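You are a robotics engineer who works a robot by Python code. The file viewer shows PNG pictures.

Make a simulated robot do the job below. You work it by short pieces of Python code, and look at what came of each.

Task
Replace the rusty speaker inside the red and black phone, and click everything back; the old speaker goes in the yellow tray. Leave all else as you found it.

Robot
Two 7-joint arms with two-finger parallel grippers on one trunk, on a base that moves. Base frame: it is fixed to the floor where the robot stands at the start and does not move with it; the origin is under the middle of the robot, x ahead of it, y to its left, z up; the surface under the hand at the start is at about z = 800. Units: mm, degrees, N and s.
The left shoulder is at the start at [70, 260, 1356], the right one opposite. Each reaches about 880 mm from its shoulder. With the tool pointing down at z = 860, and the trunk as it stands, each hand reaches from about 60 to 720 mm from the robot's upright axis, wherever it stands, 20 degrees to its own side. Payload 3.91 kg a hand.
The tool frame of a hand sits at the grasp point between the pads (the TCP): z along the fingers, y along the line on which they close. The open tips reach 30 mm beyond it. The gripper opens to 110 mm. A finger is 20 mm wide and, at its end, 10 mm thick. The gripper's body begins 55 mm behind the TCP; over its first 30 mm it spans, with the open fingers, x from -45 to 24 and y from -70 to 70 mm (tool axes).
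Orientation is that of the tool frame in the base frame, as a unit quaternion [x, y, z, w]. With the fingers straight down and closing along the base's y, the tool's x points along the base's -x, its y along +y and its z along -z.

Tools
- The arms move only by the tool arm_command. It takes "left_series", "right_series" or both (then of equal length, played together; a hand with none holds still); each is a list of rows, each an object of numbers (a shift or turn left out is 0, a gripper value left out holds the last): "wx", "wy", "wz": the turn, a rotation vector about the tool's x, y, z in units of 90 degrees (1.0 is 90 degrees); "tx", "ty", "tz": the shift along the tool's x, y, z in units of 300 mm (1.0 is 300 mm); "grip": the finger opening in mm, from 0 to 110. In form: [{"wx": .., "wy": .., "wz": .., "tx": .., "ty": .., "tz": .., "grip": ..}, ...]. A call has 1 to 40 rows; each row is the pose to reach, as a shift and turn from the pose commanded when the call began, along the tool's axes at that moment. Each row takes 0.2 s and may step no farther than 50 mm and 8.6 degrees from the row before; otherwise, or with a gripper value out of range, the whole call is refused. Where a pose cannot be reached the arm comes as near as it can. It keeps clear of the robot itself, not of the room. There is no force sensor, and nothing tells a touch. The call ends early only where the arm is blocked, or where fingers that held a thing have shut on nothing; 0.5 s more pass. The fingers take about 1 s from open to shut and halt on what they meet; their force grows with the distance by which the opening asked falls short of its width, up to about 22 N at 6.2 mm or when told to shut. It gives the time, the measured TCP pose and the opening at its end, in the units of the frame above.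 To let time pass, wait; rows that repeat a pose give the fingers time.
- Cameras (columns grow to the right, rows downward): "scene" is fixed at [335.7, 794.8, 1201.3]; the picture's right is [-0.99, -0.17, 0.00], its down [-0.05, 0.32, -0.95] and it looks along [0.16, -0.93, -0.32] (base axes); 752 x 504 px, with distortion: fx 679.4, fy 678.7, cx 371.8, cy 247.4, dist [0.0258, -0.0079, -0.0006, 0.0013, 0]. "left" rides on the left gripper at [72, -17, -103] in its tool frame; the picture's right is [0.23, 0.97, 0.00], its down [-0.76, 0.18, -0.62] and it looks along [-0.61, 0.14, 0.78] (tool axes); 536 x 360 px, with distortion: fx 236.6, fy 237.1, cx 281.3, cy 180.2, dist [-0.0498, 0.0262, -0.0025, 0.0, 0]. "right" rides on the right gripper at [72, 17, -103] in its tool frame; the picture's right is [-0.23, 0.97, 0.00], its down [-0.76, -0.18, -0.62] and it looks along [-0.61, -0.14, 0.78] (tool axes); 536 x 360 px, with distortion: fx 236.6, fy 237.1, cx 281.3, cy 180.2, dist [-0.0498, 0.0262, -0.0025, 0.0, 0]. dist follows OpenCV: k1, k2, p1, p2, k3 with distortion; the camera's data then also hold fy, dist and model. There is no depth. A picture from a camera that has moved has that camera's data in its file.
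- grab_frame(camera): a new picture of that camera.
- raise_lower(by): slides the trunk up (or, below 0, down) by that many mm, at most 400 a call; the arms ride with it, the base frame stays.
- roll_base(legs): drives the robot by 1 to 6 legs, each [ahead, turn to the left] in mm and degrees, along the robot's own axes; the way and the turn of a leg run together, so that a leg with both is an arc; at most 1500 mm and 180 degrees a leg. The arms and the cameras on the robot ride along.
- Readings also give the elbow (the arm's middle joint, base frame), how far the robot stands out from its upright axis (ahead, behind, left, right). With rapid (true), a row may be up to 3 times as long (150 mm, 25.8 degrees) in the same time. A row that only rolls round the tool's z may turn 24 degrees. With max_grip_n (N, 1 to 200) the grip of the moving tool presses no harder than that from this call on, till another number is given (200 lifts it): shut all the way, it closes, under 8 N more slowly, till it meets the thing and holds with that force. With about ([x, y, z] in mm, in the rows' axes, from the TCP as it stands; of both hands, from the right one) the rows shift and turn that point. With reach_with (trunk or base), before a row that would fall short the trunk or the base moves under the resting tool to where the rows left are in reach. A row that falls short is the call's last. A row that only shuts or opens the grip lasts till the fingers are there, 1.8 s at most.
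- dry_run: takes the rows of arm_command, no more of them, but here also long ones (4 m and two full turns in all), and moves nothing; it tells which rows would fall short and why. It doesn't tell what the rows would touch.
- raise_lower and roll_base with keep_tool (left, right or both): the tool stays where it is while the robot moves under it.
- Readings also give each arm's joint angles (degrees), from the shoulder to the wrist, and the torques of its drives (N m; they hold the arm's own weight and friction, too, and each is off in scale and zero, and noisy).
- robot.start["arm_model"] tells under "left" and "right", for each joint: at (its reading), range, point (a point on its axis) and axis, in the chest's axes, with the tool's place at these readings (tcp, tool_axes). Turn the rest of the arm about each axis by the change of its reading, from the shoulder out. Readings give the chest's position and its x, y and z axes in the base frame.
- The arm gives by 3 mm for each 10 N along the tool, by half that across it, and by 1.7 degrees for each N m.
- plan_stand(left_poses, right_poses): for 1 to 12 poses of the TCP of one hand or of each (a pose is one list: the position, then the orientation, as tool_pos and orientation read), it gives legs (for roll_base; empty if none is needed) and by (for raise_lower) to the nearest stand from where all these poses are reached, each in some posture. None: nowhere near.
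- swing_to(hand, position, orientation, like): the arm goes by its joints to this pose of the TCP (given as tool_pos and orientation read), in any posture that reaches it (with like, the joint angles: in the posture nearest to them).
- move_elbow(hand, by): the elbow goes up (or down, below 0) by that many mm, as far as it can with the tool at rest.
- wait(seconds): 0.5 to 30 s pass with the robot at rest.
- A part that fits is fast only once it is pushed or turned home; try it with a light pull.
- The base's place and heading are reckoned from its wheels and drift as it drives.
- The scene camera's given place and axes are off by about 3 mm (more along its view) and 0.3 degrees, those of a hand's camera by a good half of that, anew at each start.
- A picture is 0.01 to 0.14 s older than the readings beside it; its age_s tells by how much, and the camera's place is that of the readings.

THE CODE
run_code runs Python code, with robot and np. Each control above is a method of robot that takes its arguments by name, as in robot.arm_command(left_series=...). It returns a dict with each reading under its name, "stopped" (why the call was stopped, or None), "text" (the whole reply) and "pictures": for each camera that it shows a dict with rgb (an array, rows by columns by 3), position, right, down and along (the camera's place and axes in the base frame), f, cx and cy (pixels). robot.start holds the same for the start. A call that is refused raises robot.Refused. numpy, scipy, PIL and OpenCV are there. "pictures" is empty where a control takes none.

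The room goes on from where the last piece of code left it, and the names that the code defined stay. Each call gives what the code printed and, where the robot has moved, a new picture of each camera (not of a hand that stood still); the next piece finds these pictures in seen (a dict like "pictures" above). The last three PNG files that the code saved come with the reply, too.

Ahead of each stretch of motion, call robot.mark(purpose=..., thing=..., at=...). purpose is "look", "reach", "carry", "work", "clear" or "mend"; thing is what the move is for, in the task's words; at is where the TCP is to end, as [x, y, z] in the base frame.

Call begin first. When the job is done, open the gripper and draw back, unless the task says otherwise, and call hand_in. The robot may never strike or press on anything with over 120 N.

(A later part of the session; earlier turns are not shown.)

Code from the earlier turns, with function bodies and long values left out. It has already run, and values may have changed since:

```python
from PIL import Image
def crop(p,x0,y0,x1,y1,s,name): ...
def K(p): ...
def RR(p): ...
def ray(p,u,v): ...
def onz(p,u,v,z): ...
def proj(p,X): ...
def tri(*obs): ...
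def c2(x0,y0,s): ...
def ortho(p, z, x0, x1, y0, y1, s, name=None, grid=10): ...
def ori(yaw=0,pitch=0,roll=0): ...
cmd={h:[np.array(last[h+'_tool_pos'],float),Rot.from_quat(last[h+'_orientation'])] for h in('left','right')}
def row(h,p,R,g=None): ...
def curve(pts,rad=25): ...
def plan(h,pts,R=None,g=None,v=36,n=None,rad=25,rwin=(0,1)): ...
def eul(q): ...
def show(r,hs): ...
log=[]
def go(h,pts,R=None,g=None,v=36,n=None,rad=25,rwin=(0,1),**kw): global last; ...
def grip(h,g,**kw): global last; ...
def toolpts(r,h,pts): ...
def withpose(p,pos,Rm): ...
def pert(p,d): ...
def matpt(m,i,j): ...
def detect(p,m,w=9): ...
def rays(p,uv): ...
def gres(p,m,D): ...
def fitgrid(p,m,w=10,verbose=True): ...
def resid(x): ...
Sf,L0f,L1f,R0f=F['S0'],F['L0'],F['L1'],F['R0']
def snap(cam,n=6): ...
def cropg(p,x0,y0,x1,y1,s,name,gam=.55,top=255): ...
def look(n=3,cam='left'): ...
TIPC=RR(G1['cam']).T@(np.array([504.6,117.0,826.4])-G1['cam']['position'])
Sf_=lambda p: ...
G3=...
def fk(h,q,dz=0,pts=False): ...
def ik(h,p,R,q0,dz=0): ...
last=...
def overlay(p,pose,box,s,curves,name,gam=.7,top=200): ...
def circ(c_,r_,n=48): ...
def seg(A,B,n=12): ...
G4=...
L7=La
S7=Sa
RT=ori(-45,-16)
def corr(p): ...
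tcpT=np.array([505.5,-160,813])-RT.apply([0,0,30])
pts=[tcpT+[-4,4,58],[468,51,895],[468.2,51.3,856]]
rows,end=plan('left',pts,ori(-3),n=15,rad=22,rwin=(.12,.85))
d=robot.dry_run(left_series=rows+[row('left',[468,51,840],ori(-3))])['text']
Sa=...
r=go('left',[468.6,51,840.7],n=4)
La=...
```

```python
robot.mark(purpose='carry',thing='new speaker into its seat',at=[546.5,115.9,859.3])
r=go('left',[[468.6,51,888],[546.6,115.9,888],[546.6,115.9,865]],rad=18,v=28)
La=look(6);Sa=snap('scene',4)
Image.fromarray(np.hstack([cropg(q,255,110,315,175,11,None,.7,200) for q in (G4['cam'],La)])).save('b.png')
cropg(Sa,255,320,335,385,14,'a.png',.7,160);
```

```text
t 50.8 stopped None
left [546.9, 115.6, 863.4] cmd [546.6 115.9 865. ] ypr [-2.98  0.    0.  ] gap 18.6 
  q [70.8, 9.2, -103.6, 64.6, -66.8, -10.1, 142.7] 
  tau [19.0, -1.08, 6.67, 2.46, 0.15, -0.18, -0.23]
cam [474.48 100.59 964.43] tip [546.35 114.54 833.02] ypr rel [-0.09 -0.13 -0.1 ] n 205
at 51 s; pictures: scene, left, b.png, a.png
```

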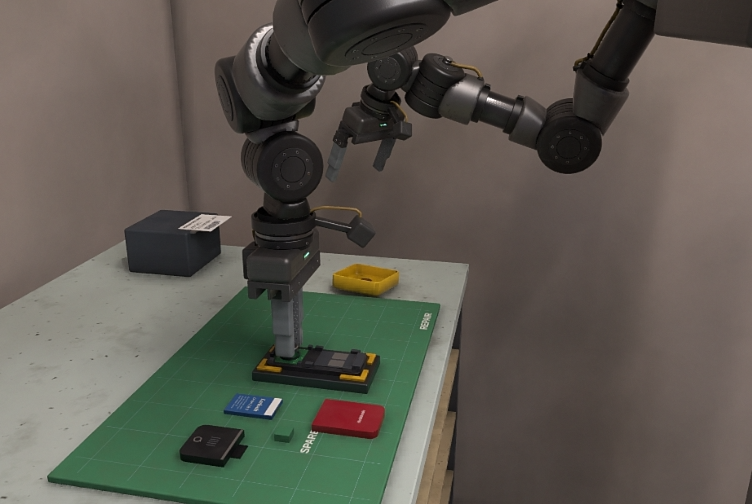

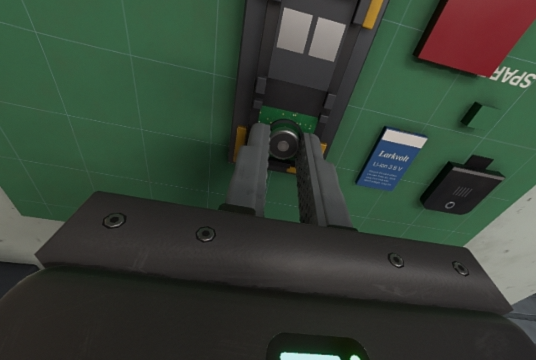

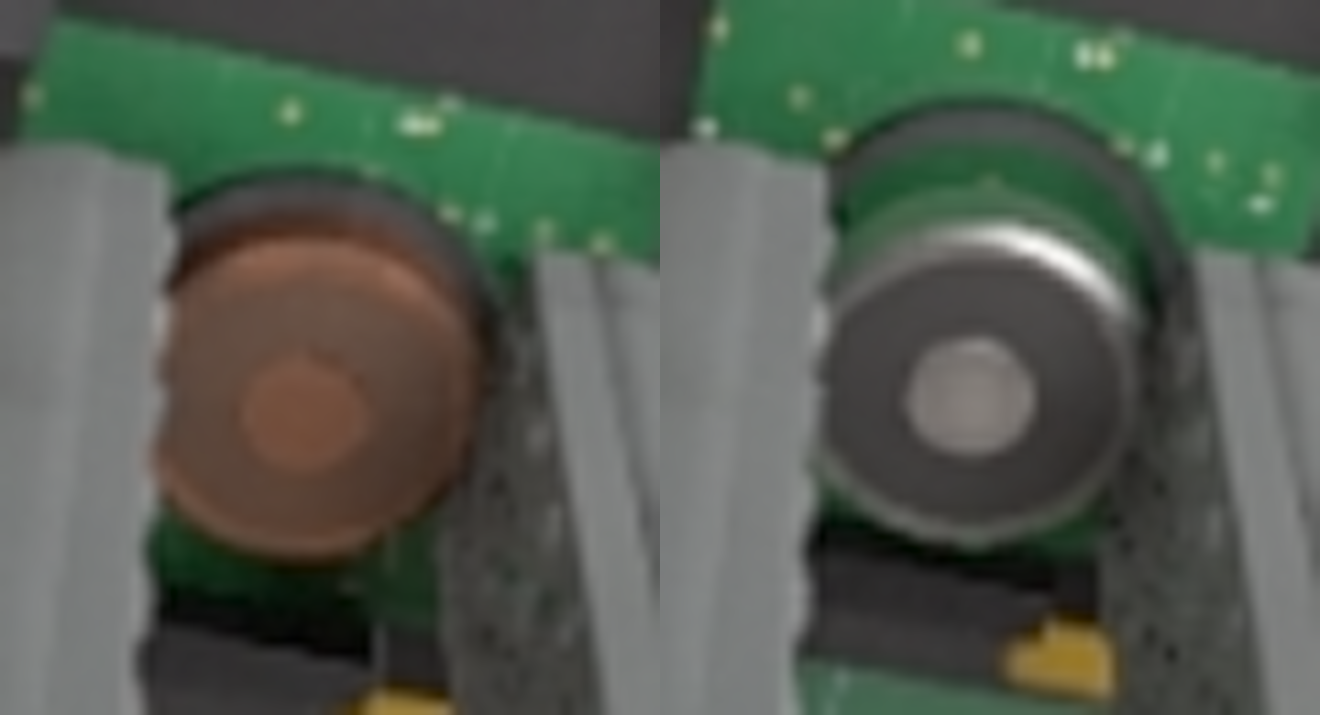

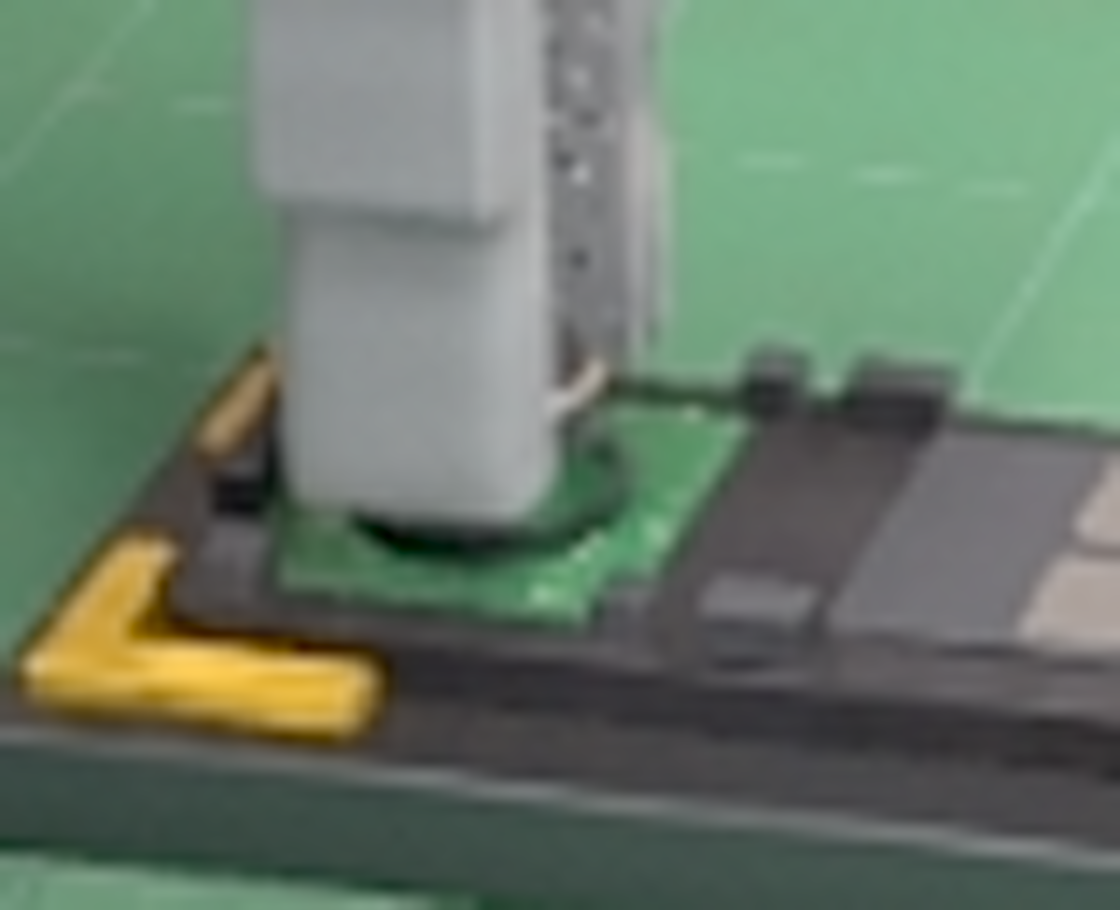

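```python
r=go('left',[545.8,116.4,861.7],n=3)
La=look(4)
Image.fromarray(np.hstack([cropg(q,255,110,315,175,11,None,.7,200) for q in (G4['cam'],La)])).save('b.png')
```

```text
t 51.6 stopped None
left [544.9, 114.7, 860.4] cmd [545.8 116.4 861.7] ypr [-2.98  0.    0.  ] gap 18.6 
  q [70.6, 9.3, -103.7, 64.6, -66.6, -10.3, 142.5] 
  tau [18.85, -0.85, 6.66, 2.25, 0.21, -0.12, -0.28]
cam [473.58 101.39 962.04] tip [545.36 115.32 830.58] ypr rel [-0.08 -0.09 -0.11] n 200
at 52 s; pictures: scene, b.png
```

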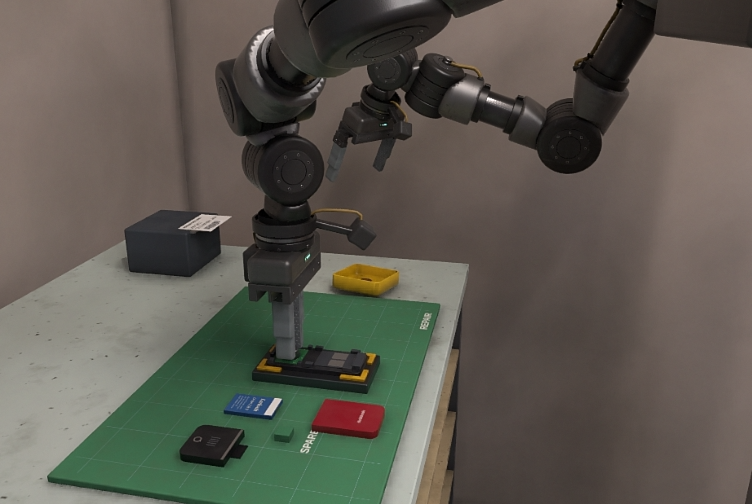

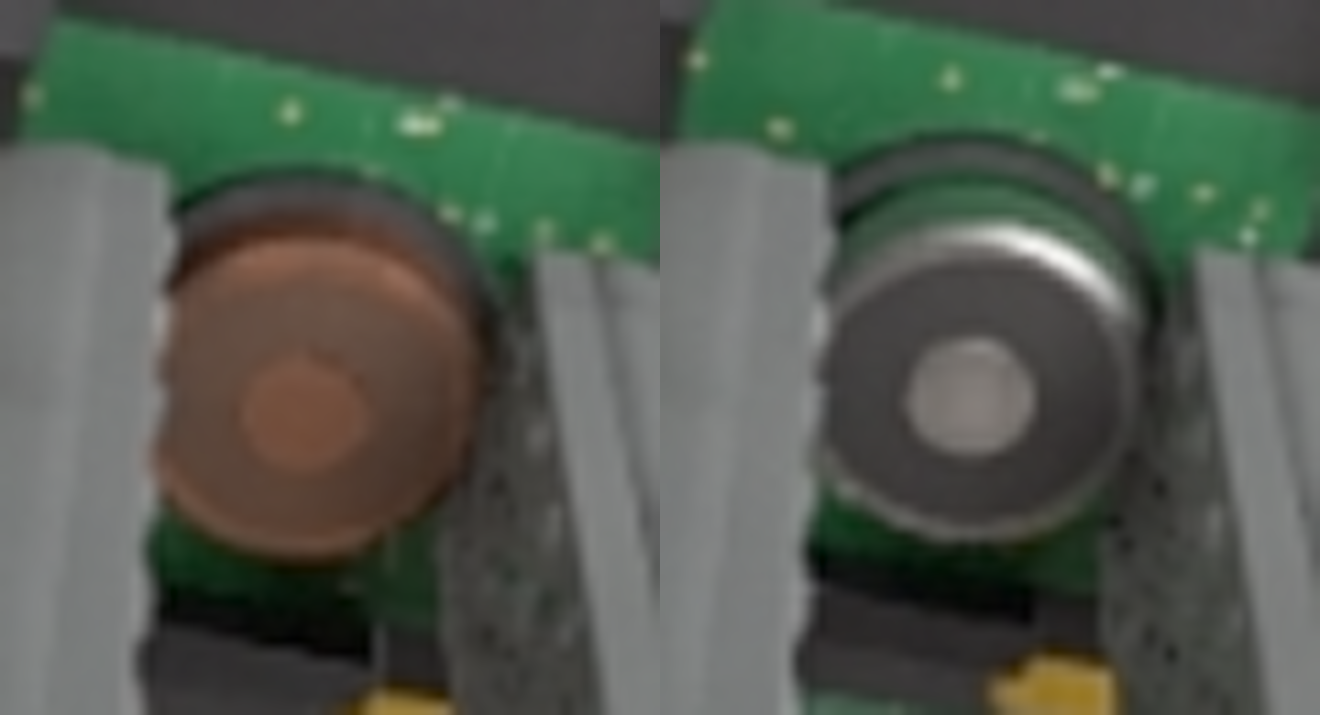

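```python
robot.mark(purpose='work',thing='new speaker',at=[545.8,116.3,855.8])
r=go('left',[545.8,116.3,855.8],n=5)
La=look(4)
Image.fromarray(np.hstack([cropg(q,255,110,315,175,11,None,.7,200) for q in (G4['cam'],La)])).save('b.png')
Image.fromarray(np.hstack([ortho(q,832,525,565,95,135,15,None,5) for q in (G4['cam'],La)])).save('c.png')
```

```text
t 52.9 stopped None
left [545.2, 117.0, 858.7] cmd [545.8 116.3 855.8] ypr [-2.86 -0.11  0.12] gap 18.6 
  q [70.3, 9.2, -103.8, 64.2, -66.3, -10.5, 142.2] 
  tau [14.39, -1.46, 4.91, 2.01, 0.24, 0.18, -0.32]
cam [473.17 101.87 959.6 ] tip [545.48 116.09 828.46] ypr rel [-0.06 -0.32  0.  ] n 196
at 53 s; pictures: scene, b.png, c.png
```

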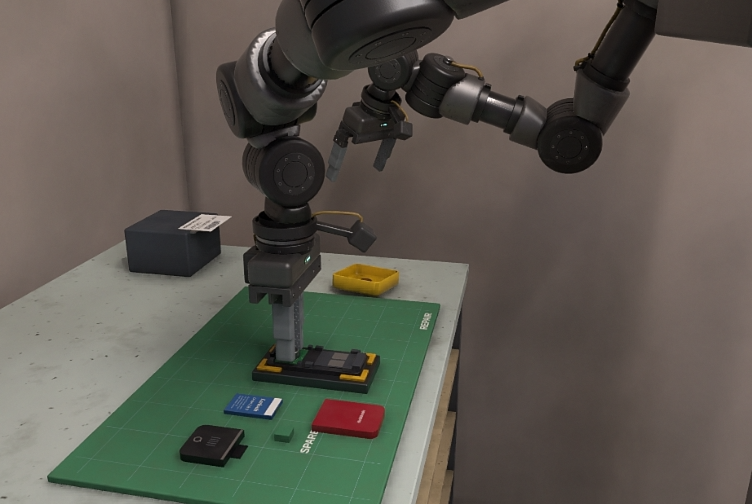

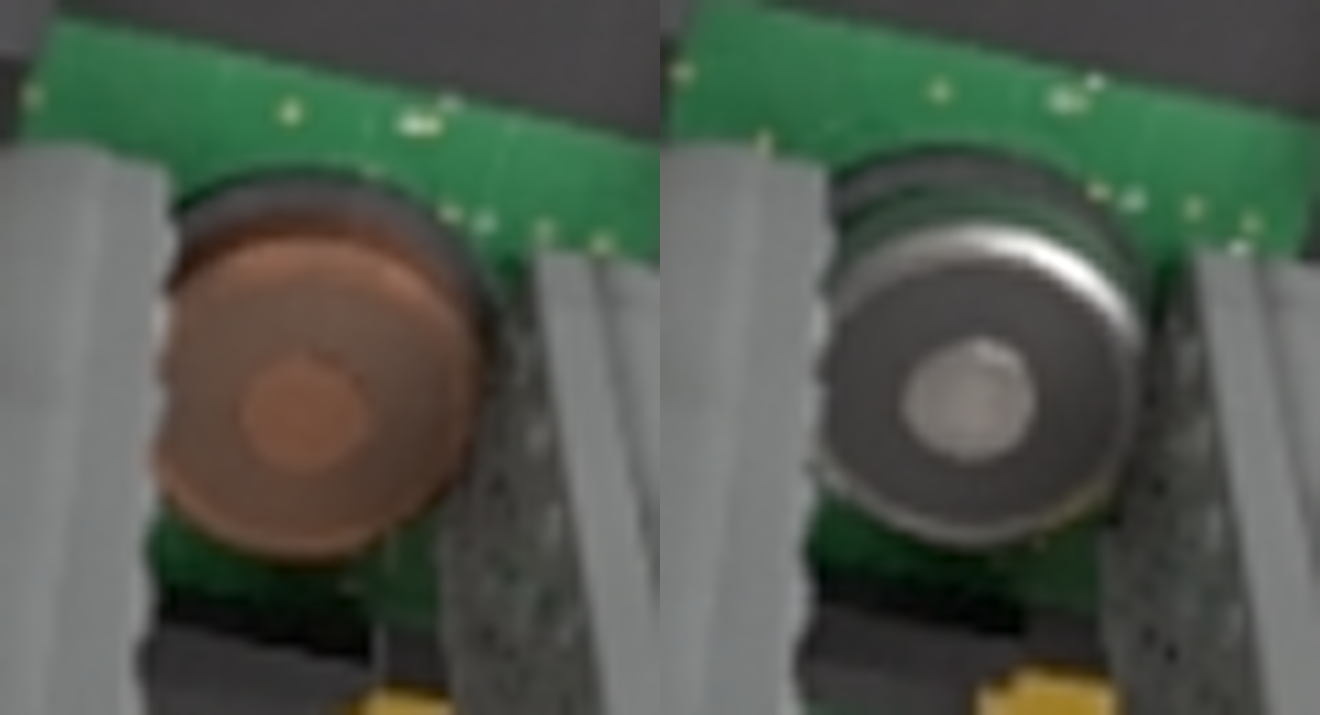

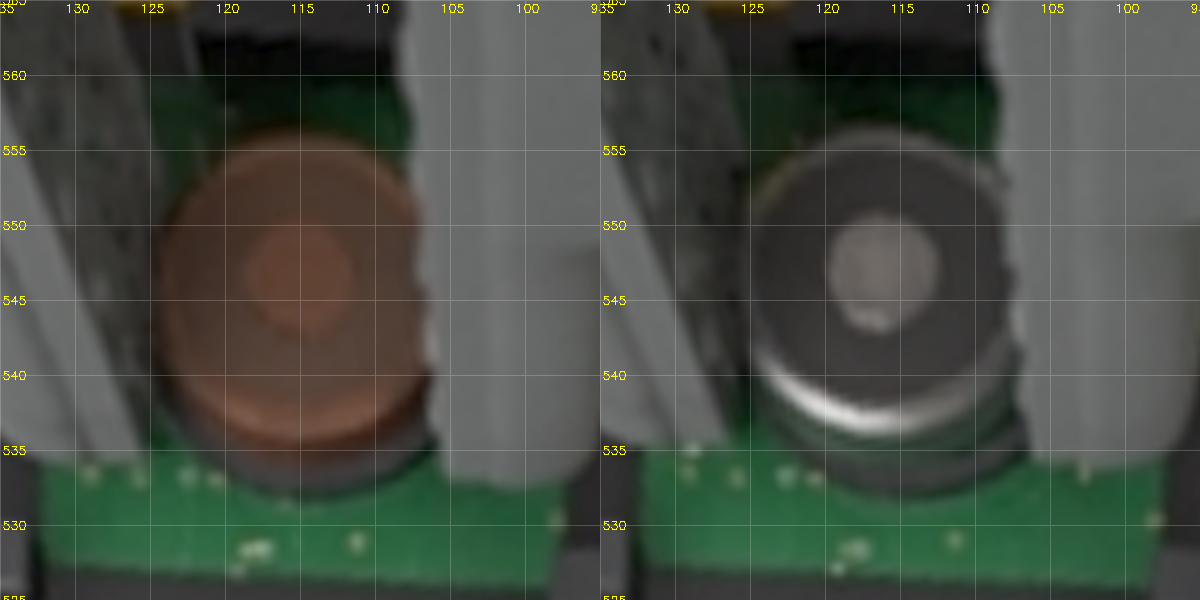

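```python
Image.fromarray(np.hstack([ortho(q,828.3,528,562,98,132,14,None,5) for q in (L7,Sf_(S7),La)])).save('c.png')
Sa=snap('scene',6)
cropg(Sa,270,335,315,370,24,'a.png',.7,160);
k14=c2(255,310,14);k8b=c2(230,70,8)
print('board corners',tri((Sf,*k14(752,562)),(L7,*k8b(263,226))),tri((Sf,*k14(542,735)),(L7,*k8b(615,397))))
```

```text
board corners (array([528.1,  98.1, 826.4]), [0.1, 0.1]) (array([537.5, 130. , 826.4]), [0.3, 0.3])
at 53 s; pictures: c.png, a.png
```

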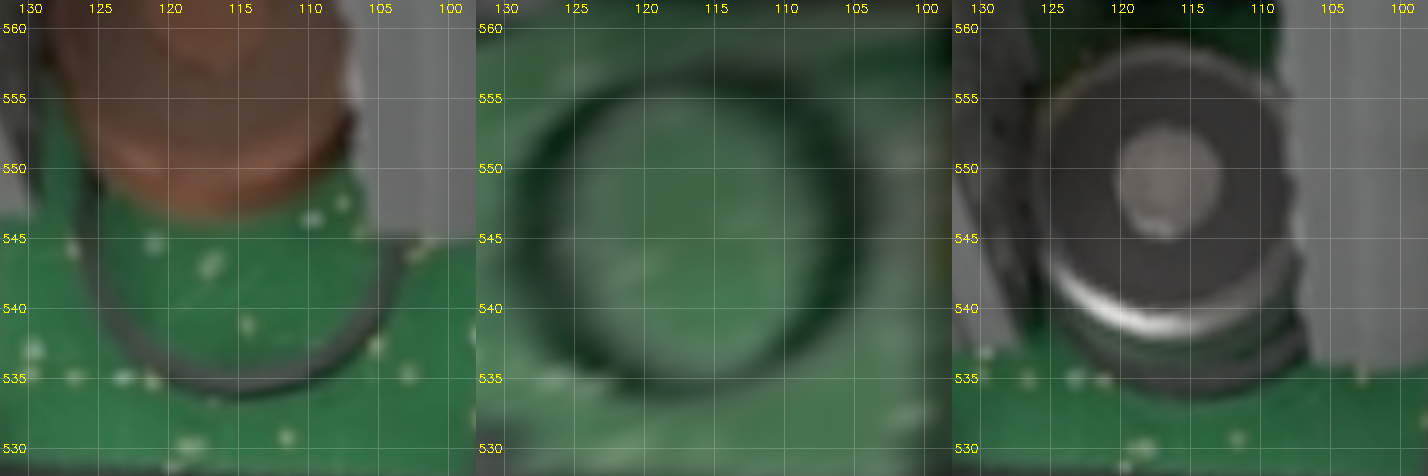

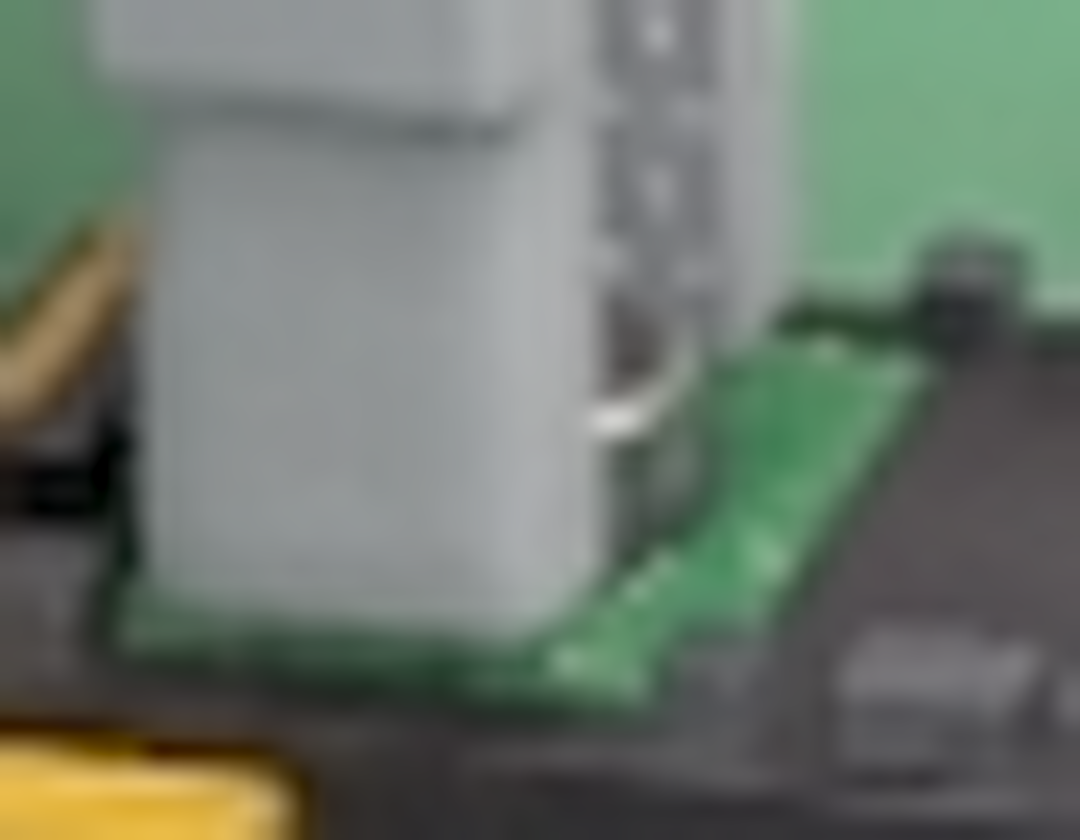

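```python
def series(h,poses,**kw):
    global last
    R=cmd[h][1]
    r=robot.arm_command(**{h+'_series':[row(h,p,R) for p in poses]},**kw); last=r; log.append(r)
    cmd[h][0]=np.array(poses[-1],float); show(r,[h])
    if r['stopped']: print(r['text'])
    return r
r=series('left',[[545.9,116,858.5],[546.1,115.4,859.6],[546.1,115.1,859.0]])
La=look(4)
Image.fromarray(np.hstack([ortho(q,832,525,565,95,135,15,None,5) for q in (G4['cam'],La)])).save('c.png')
```

```text
t 53.8 stopped None
left [545.1, 114.4, 857.2] cmd [546.1 115.1 859. ] ypr [-2.86 -0.11  0.  ] gap 18.6 
  q [70.2, 9.1, -103.6, 64.0, -66.4, -10.4, 142.2] 
  tau [18.21, -1.67, 6.6, 2.93, 0.2, 0.18, -0.26]
cam [473.8  100.73 959.01] tip [545.58 114.69 827.56] ypr rel [-0.08 -0.09 -0.1 ] n 194
at 54 s; pictures: scene, c.png
```

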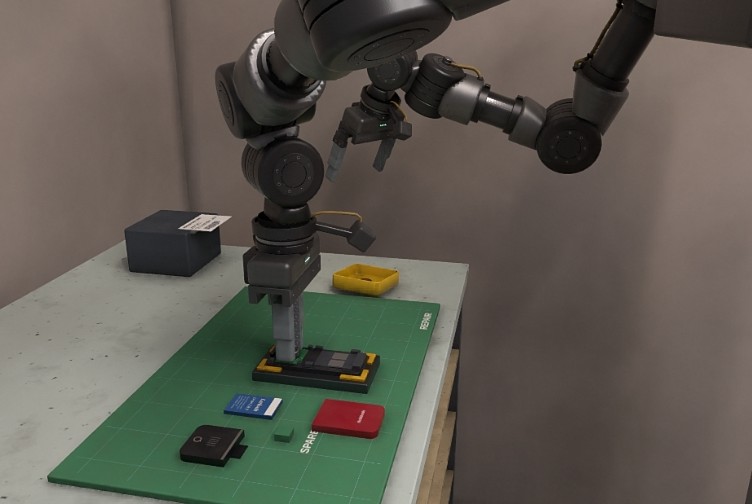

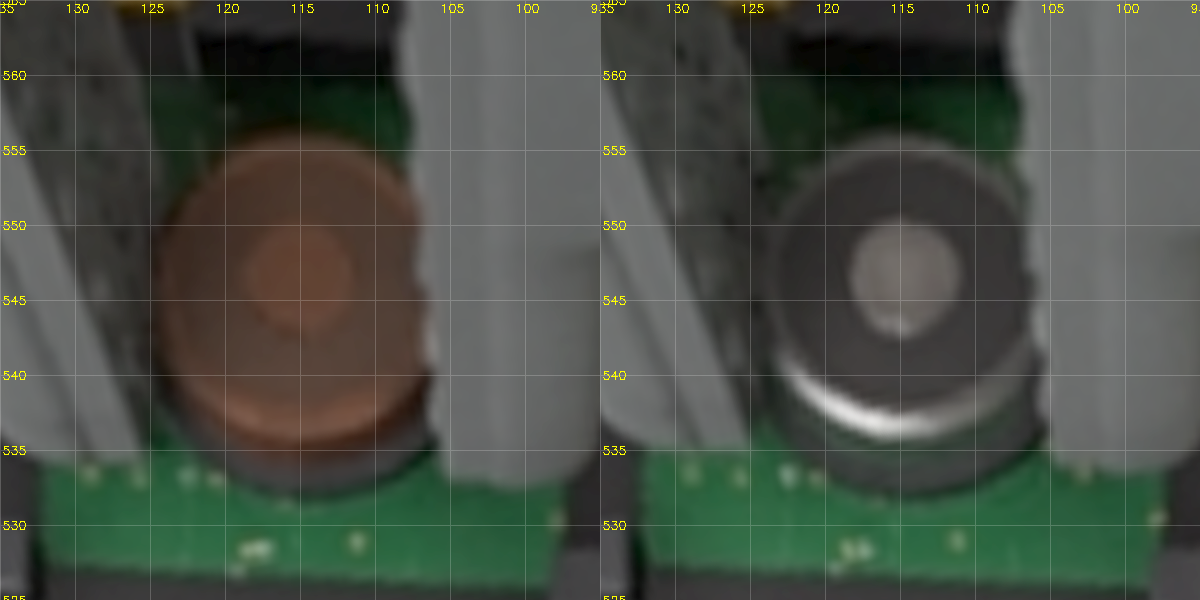

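```python
def taus(n=12):
    T=[]
    for _ in range(n):
        g_=robot.grab_frame(camera='left')
        if 'left_joint torques' not in g_: return None
        T.append(g_['left_joint torques'])
    return np.mean(T,0),np.std(T,0)
print(taus())
r=series('left',[[546.1,115.2,858],[546.1,115.2,856.3],[546.1,115.2,854.6]])
La=look(4); print(taus())
Image.fromarray(np.hstack([ortho(q,832,525,565,95,135,15,None,5) for q in (G4['cam'],La)])).save('c.png')
```

```text
None
t 54.5 stopped None
left [545.2, 114.4, 857.1] cmd [546.1 115.2 854.6] ypr [-2.86 -0.11  0.  ] gap 18.6 
  q [70.1, 8.9, -103.7, 63.4, -66.3, -10.3, 141.8] 
  tau [14.67, -1.43, 5.07, 1.91, 0.72, -0.08, -0.32]
cam [473.69 100.48 958.88] tip [545.61 114.56 827.51] ypr rel [-0.08 -0.15 -0.05] n 195
None
at 55 s; pictures: scene, c.png
```

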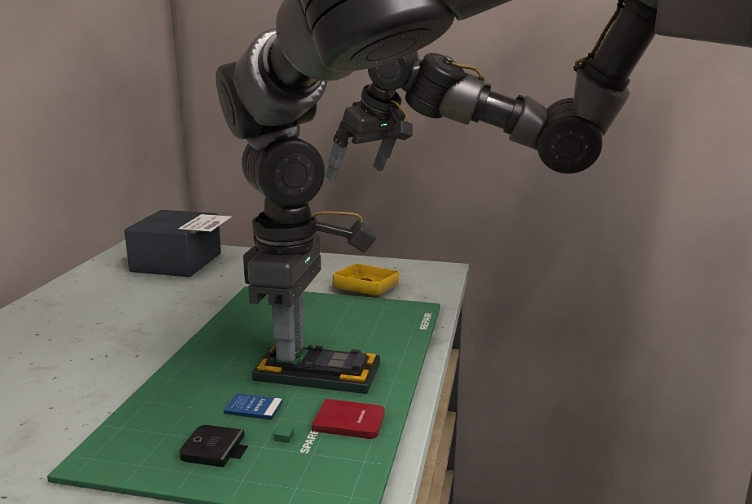

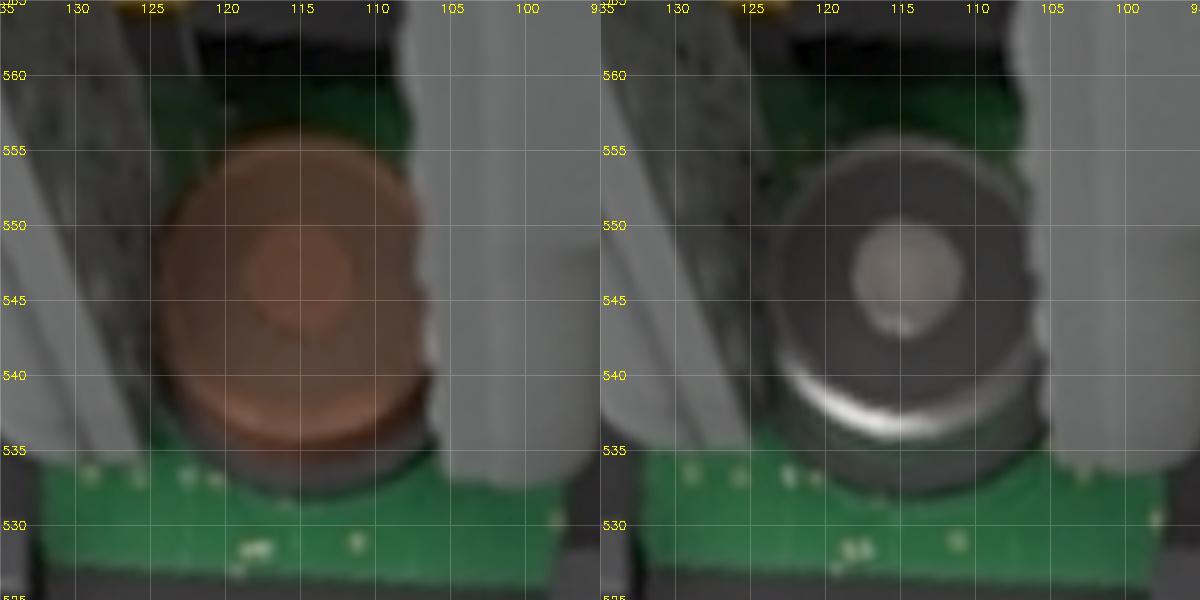

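```python
r=series('left',[[546.1,115.4,857],[546.1,115.5,859],[546.1,115.5,860.3]])
La=look(4)
Image.fromarray(np.hstack([ortho(q,832,525,565,95,135,15,None,5) for q in (G4['cam'],La)])).save('c.png')
```

```text
t 55.6 stopped None
left [545.2, 114.3, 859.0] cmd [546.1 115.5 860.3] ypr [-2.98 -0.   -0.11] gap 18.6 
  q [70.3, 9.1, -103.4, 64.1, -66.6, -10.4, 142.2] 
  tau [19.54, -0.49, 6.87, 2.56, 0.01, -0.01, -0.22]
cam [473.95 100.47 960.38] tip [545.76 114.35 828.94] ypr rel [-0.09 -0.1  -0.13] n 198
at 56 s; pictures: scene, c.png
```

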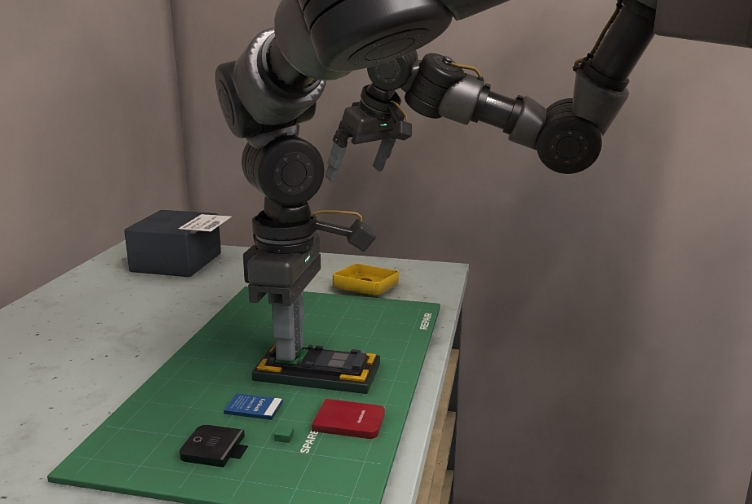

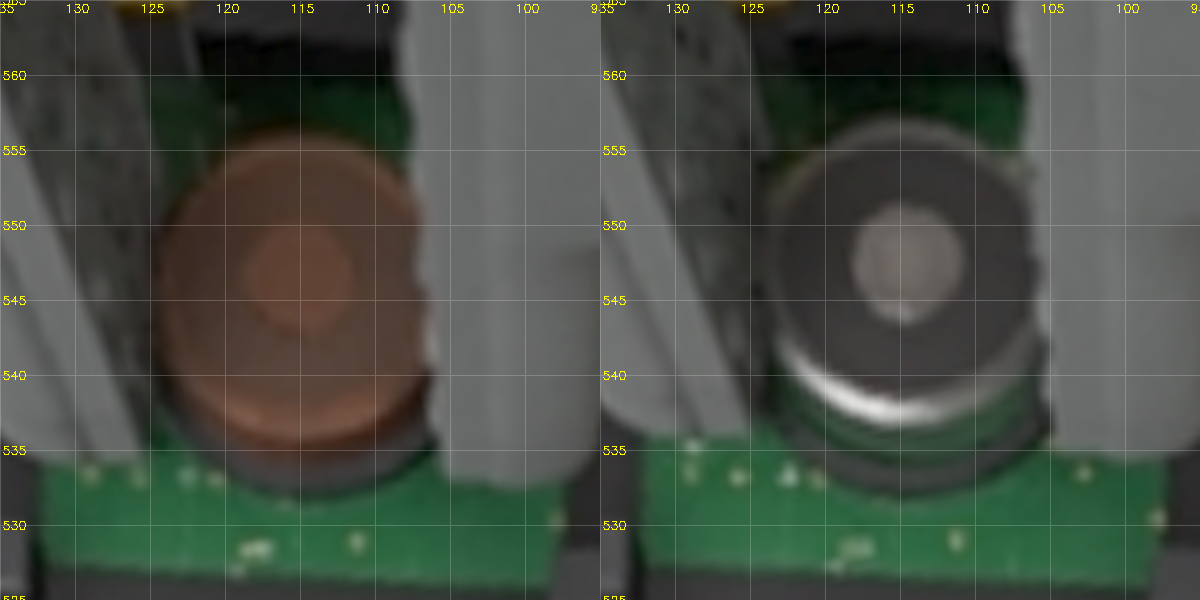

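```python
robot.mark(purpose='mend',thing='new speaker',at=[546.1,115.9,859.5])
r=series('left',[[546.1,115.9,860],[546.1,115.9,859.5]])
La=look(4); ims=[G4['cam'],La]
if abs(La['tip']-[545.7,114.9,828.1]).max()<.5:
    grip('left',25)
    Lb=look(6); ims.append(Lb)
Sa=snap('scene',6)
cropg(Sa,270,335,315,370,24,'a.png',.7,160);
Image.fromarray(np.hstack([ortho(q,832,528,562,98,132,14,None,5) for q in ims])).save('c.png')
```

```text
t 56.2 stopped None
left [547.0, 115.9, 859.3] cmd [546.1 115.9 859.5] ypr [-2.98 -0.   -0.11] gap 18.6 
  q [70.2, 9.2, -103.4, 64.0, -66.5, -10.4, 142.0] 
  tau [18.81, -0.14, 6.67, 2.5, 0.14, -0.13, -0.32]
cam [473.88 101.35 959.51] tip [545.7  115.28 828.08] ypr rel [-0.09 -0.1  -0.11] n 198
t 56.8 stopped None
left [547.2, 116.1, 859.1] cmd [546.1 115.9 859.5] ypr [-2.98 -0.   -0.11] gap 24.6 
  q [70.2, 9.2, -103.5, 63.9, -66.5, -10.4, 141.9] 
  tau [19.09, -1.3, 6.83, 2.33, 0.12, -0.12, -0.25]
cam [474.08 101.62 959.25] tip [545.91 115.52 827.81] ypr rel [-0.08 -0.11 -0.13] n 197
at 57 s; pictures: scene, left, a.png, c.png
```

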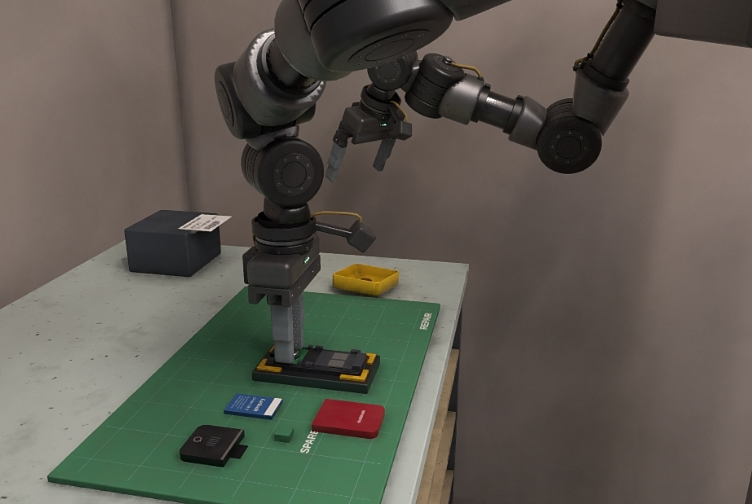

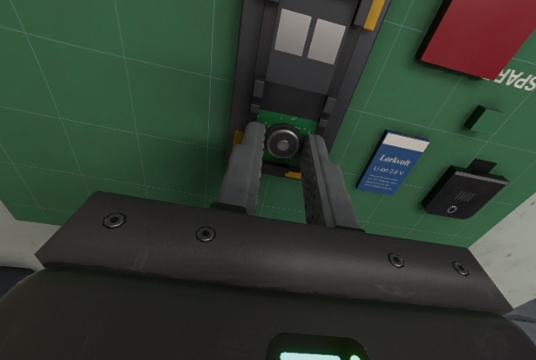

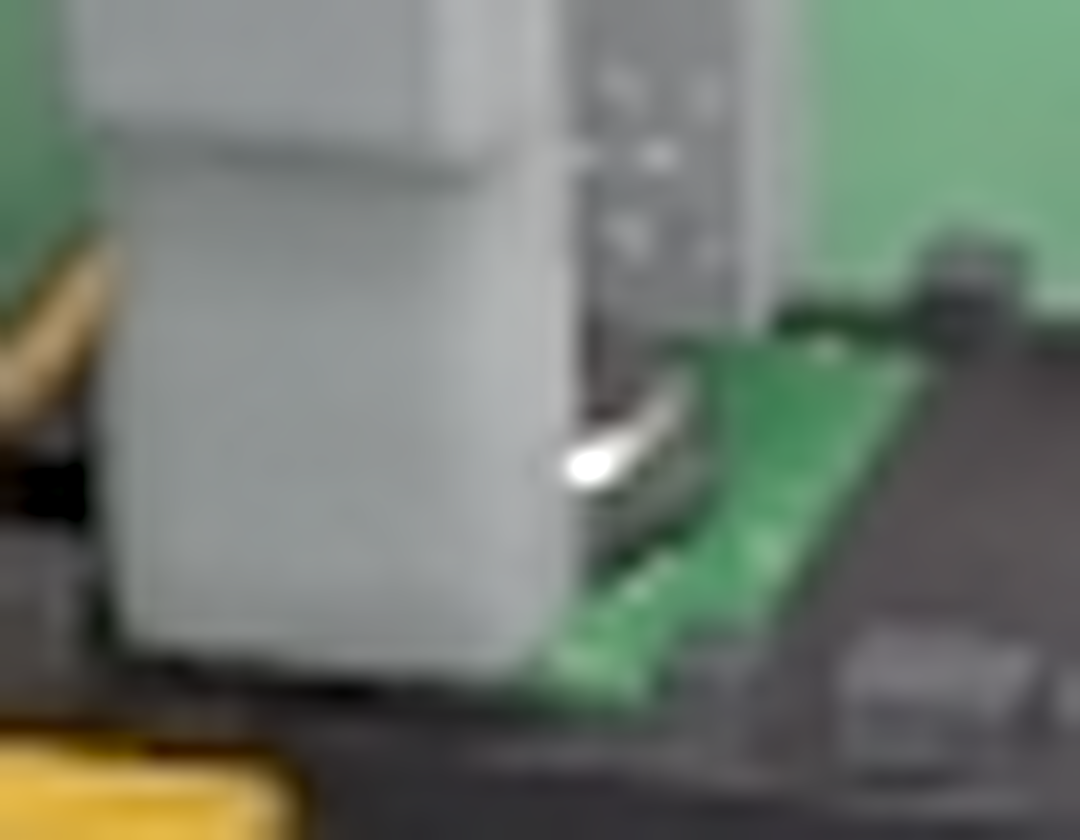

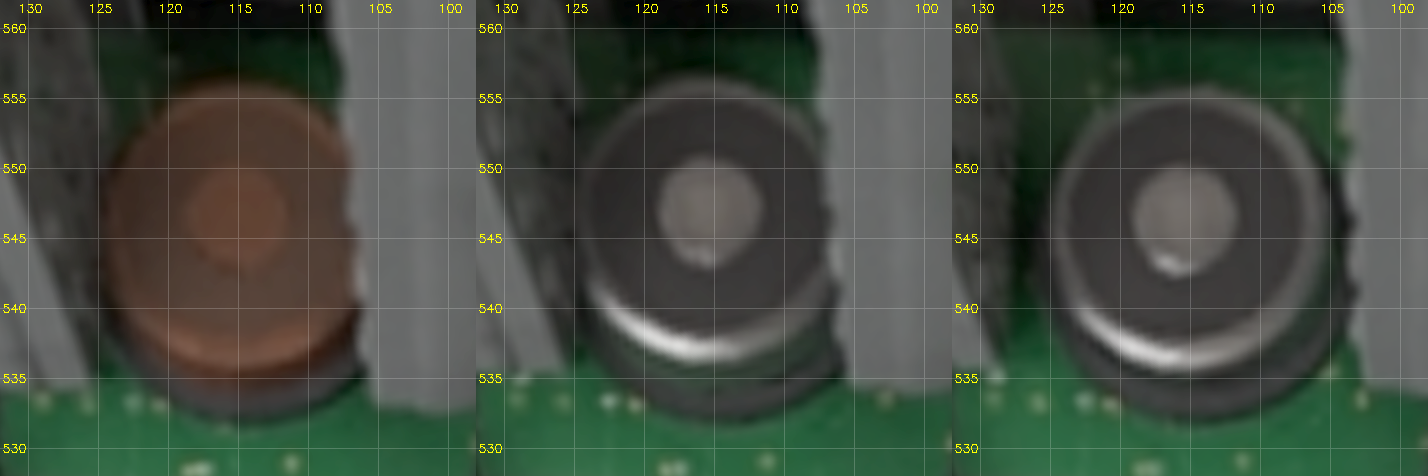

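```python
r=series('left',[[546.0,115.7,860.4]])
La=look(3)
grip('left',0)
G6=look(4)
robot.mark(purpose='work',thing='new speaker',at=[546,115.5,855.2])
r=series('left',[[546,115.6,859],[546,115.5,857],[546,115.5,855.2]])
La=look(4)
Image.fromarray(np.hstack([ortho(q,832,528,562,98,132,14,None,5) for q in (G4['cam'],G6,La)])).save('c.png')
```

```text
t 57.3 stopped None
left [546.0, 115.2, 859.2] cmd [546.  115.7 860.4] ypr [-2.98 -0.   -0.11] gap 24.6 
  q [70.2, 9.2, -103.4, 64.1, -66.6, -10.4, 142.0] 
  tau [19.76, -0.33, 7.21, 2.59, 0.03, -0.18, -0.23]
cam [474.14 101.4  960.18] tip [545.97 115.27 828.74] ypr rel [-0.09 -0.11 -0.13] n 200
t 57.9 stopped None
left [546.2, 115.1, 859.2] cmd [546.  115.7 860.4] ypr [-2.98 -0.   -0.11] gap 19.0 
  q [70.3, 9.2, -103.4, 64.0, -66.6, -10.4, 142.0] 
  tau [18.87, -1.35, 6.78, 2.18, 0.11, -0.1, -0.27]
cam [474.31 101.22 960.3 ] tip [546.13 115.13 828.85] ypr rel [-0.08 -0.1  -0.12] n 198
t 58.7 stopped None
left [546.0, 115.0, 859.1] cmd [546.  115.5 855.2] ypr [-2.86 -0.23  0.01] gap 19.0 
  q [70.2, 9.1, -103.4, 63.9, -66.5, -10.6, 142.0] 
  tau [14.27, -1.65, 5.09, 2.33, 0.41, 0.12, -0.32]
cam [473.77 100.94 959.97] tip [545.96 115.   828.75] ypr rel [-0.06 -0.27 -0.06] n 199
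at 59 s; pictures: scene, left, c.png
```

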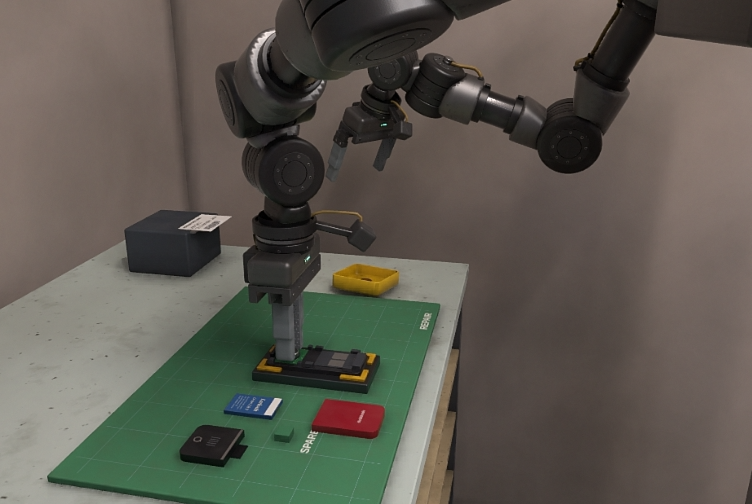

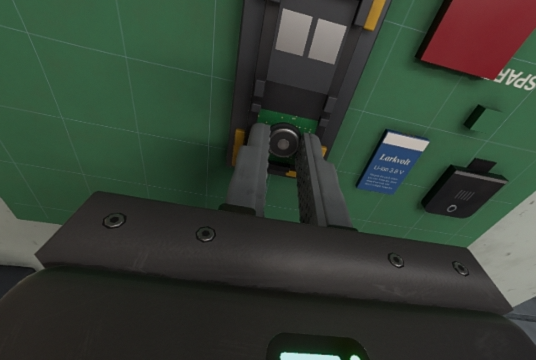

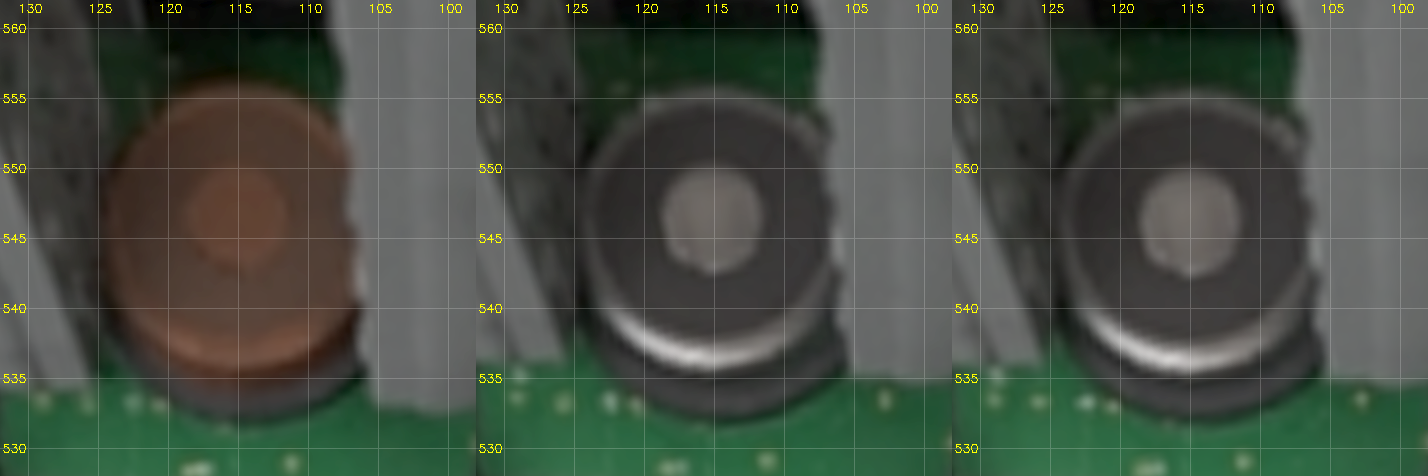

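```python
r=series('left',[[546,115.6,858],[546,115.7,860.2],[546,115.7,861.1]])
La=look(4)
Image.fromarray(np.hstack([ortho(q,832,528,562,98,132,14,None,5) for q in (G4['cam'],G6,La)])).save('c.png')
```

```text
t 59.7 stopped None
left [547.0, 113.7, 860.1] cmd [546.  115.7 861.1] ypr [-2.98  0.11 -0.  ] gap 19.0 
  q [70.2, 9.2, -103.2, 64.2, -66.8, -10.6, 142.1] 
  tau [19.54, -1.55, 6.95, 2.28, 0.03, -0.04, -0.26]
cam [473.87 100.79 961.02] tip [545.65 114.65 829.55] ypr rel [-0.09 -0.09 -0.14] n 201
at 60 s; pictures: scene, c.png
```

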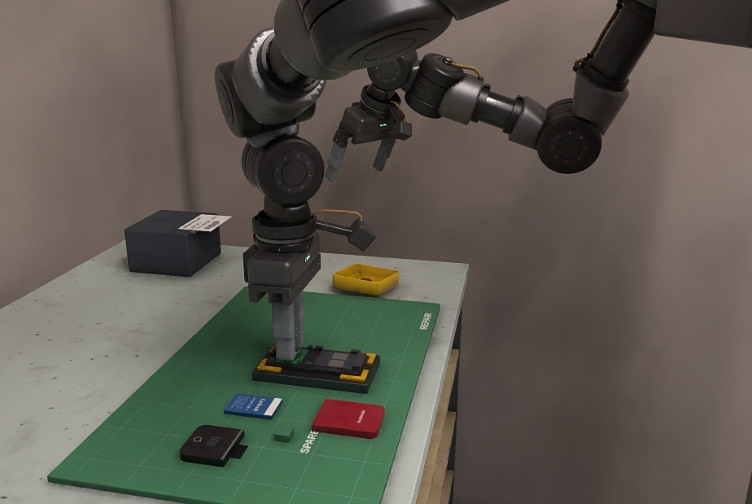

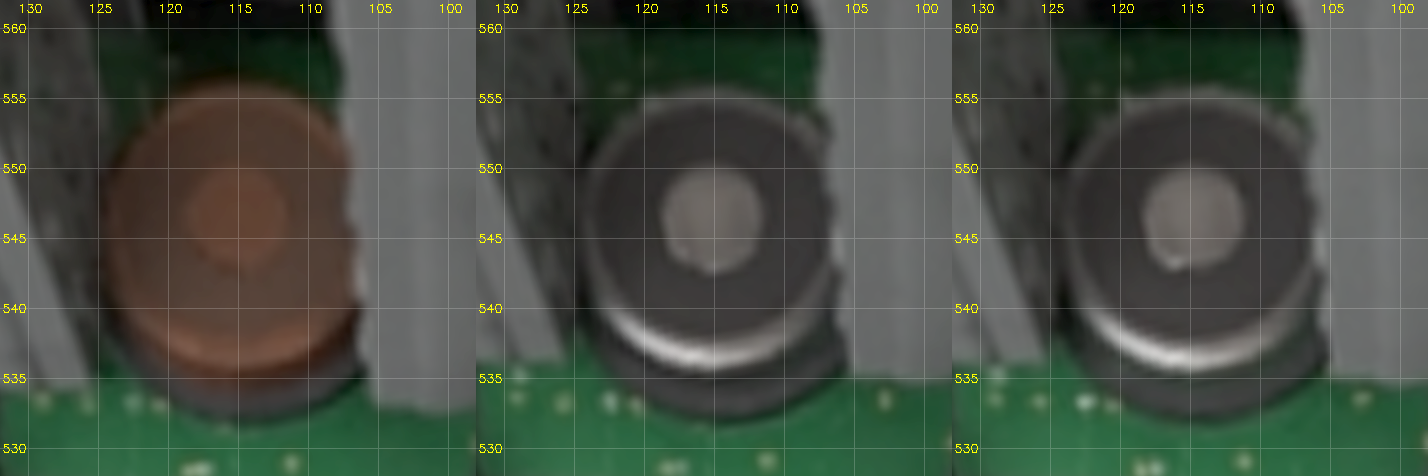

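```python
r=series('left',[[546,115.7,866],[546,115.7,872],[546,115.6,874],[546,115.5,871],[546,115.5,866],[546,115.5,863.4],[546,115.5,862.4]])
La=look(4)
Image.fromarray(np.hstack([cropg(q,255,110,315,175,11,None,.7,200) for q in (G6,La)])).save('b.png')
```

```text
t 61.4 stopped None
left [544.5, 115.2, 862.0] cmd [546.  115.5 862.4] ypr [-2.98  0.11 -0.  ] gap 19.0 
  q [70.9, 9.2, -104.4, 64.8, -66.3, -9.8, 143.0] 
  tau [19.04, -1.14, 6.67, 2.13, 0.19, -0.11, -0.29]
cam [473.36 100.75 962.68] tip [545.19 114.66 831.24] ypr rel [-0.07 -0.11 -0.13] n 205
at 61 s; pictures: scene, b.png
```

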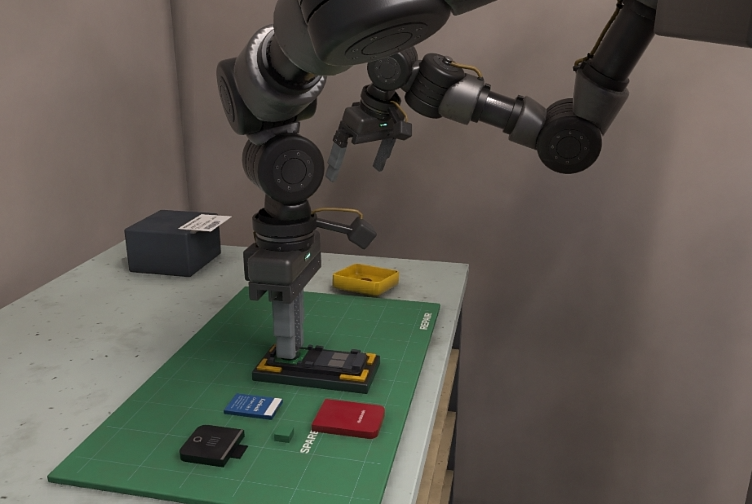

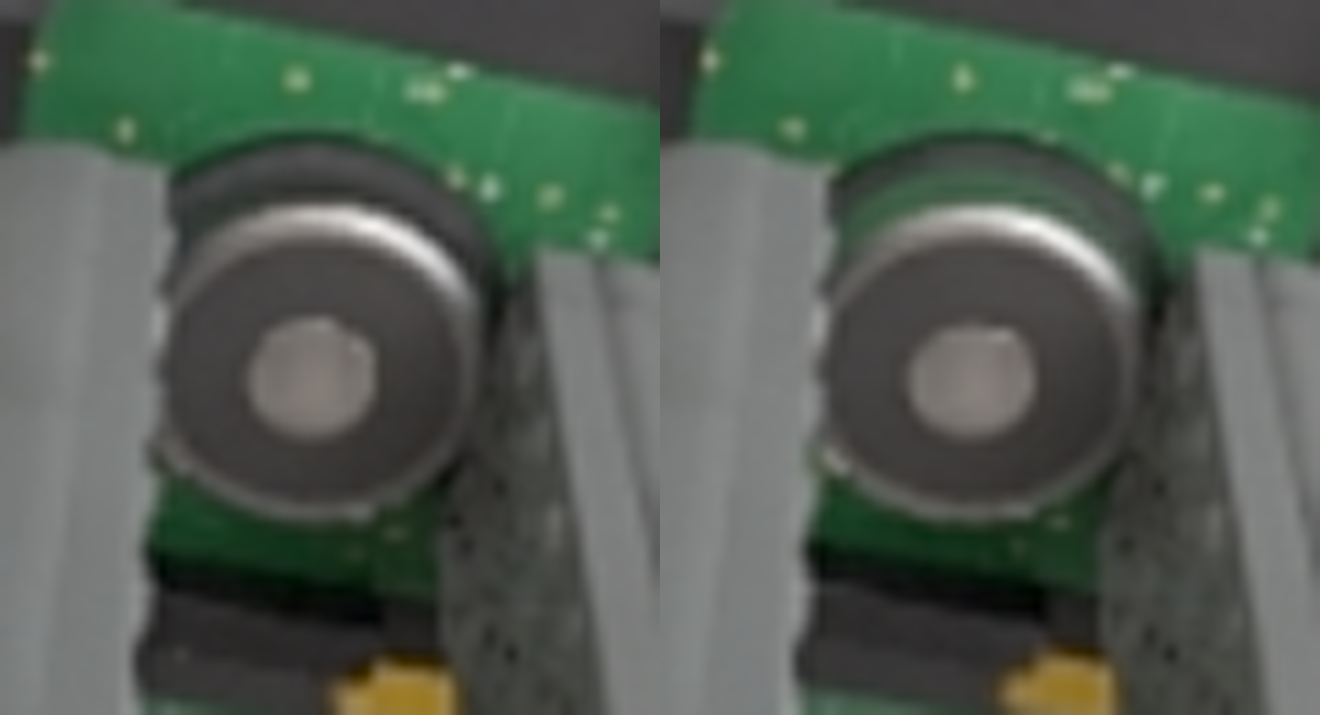

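```python
r=series('left',[[546.6,115.5,861.7],[546.6,115.5,860.2]])
La=look(4)
if La['tip'][2]<829.3:
    r=series('left',[[546.5,115.5,858.5],[546.5,115.5,856.3],[546.5,115.5,854.6]])
    La=look(4)
Image.fromarray(np.hstack([ortho(q,832,528,562,98,132,14,None,5) for q in (G4['cam'],G6,La)])).save('c.png')
```

```text
t 62.1 stopped None
left [544.8, 115.1, 861.6] cmd [546.6 115.5 860.2] ypr [-2.98  0.11 -0.  ] gap 19.0 
  q [70.8, 9.1, -104.4, 64.4, -66.1, -9.7, 142.8] 
  tau [16.96, -1.38, 6.11, 2.0, 0.39, -0.05, -0.31]
cam [473.68 100.62 962.11] tip [545.54 114.45 830.68] ypr rel [-0.09 -0.12 -0.15] n 202
at 62 s; pictures: scene, c.png
```

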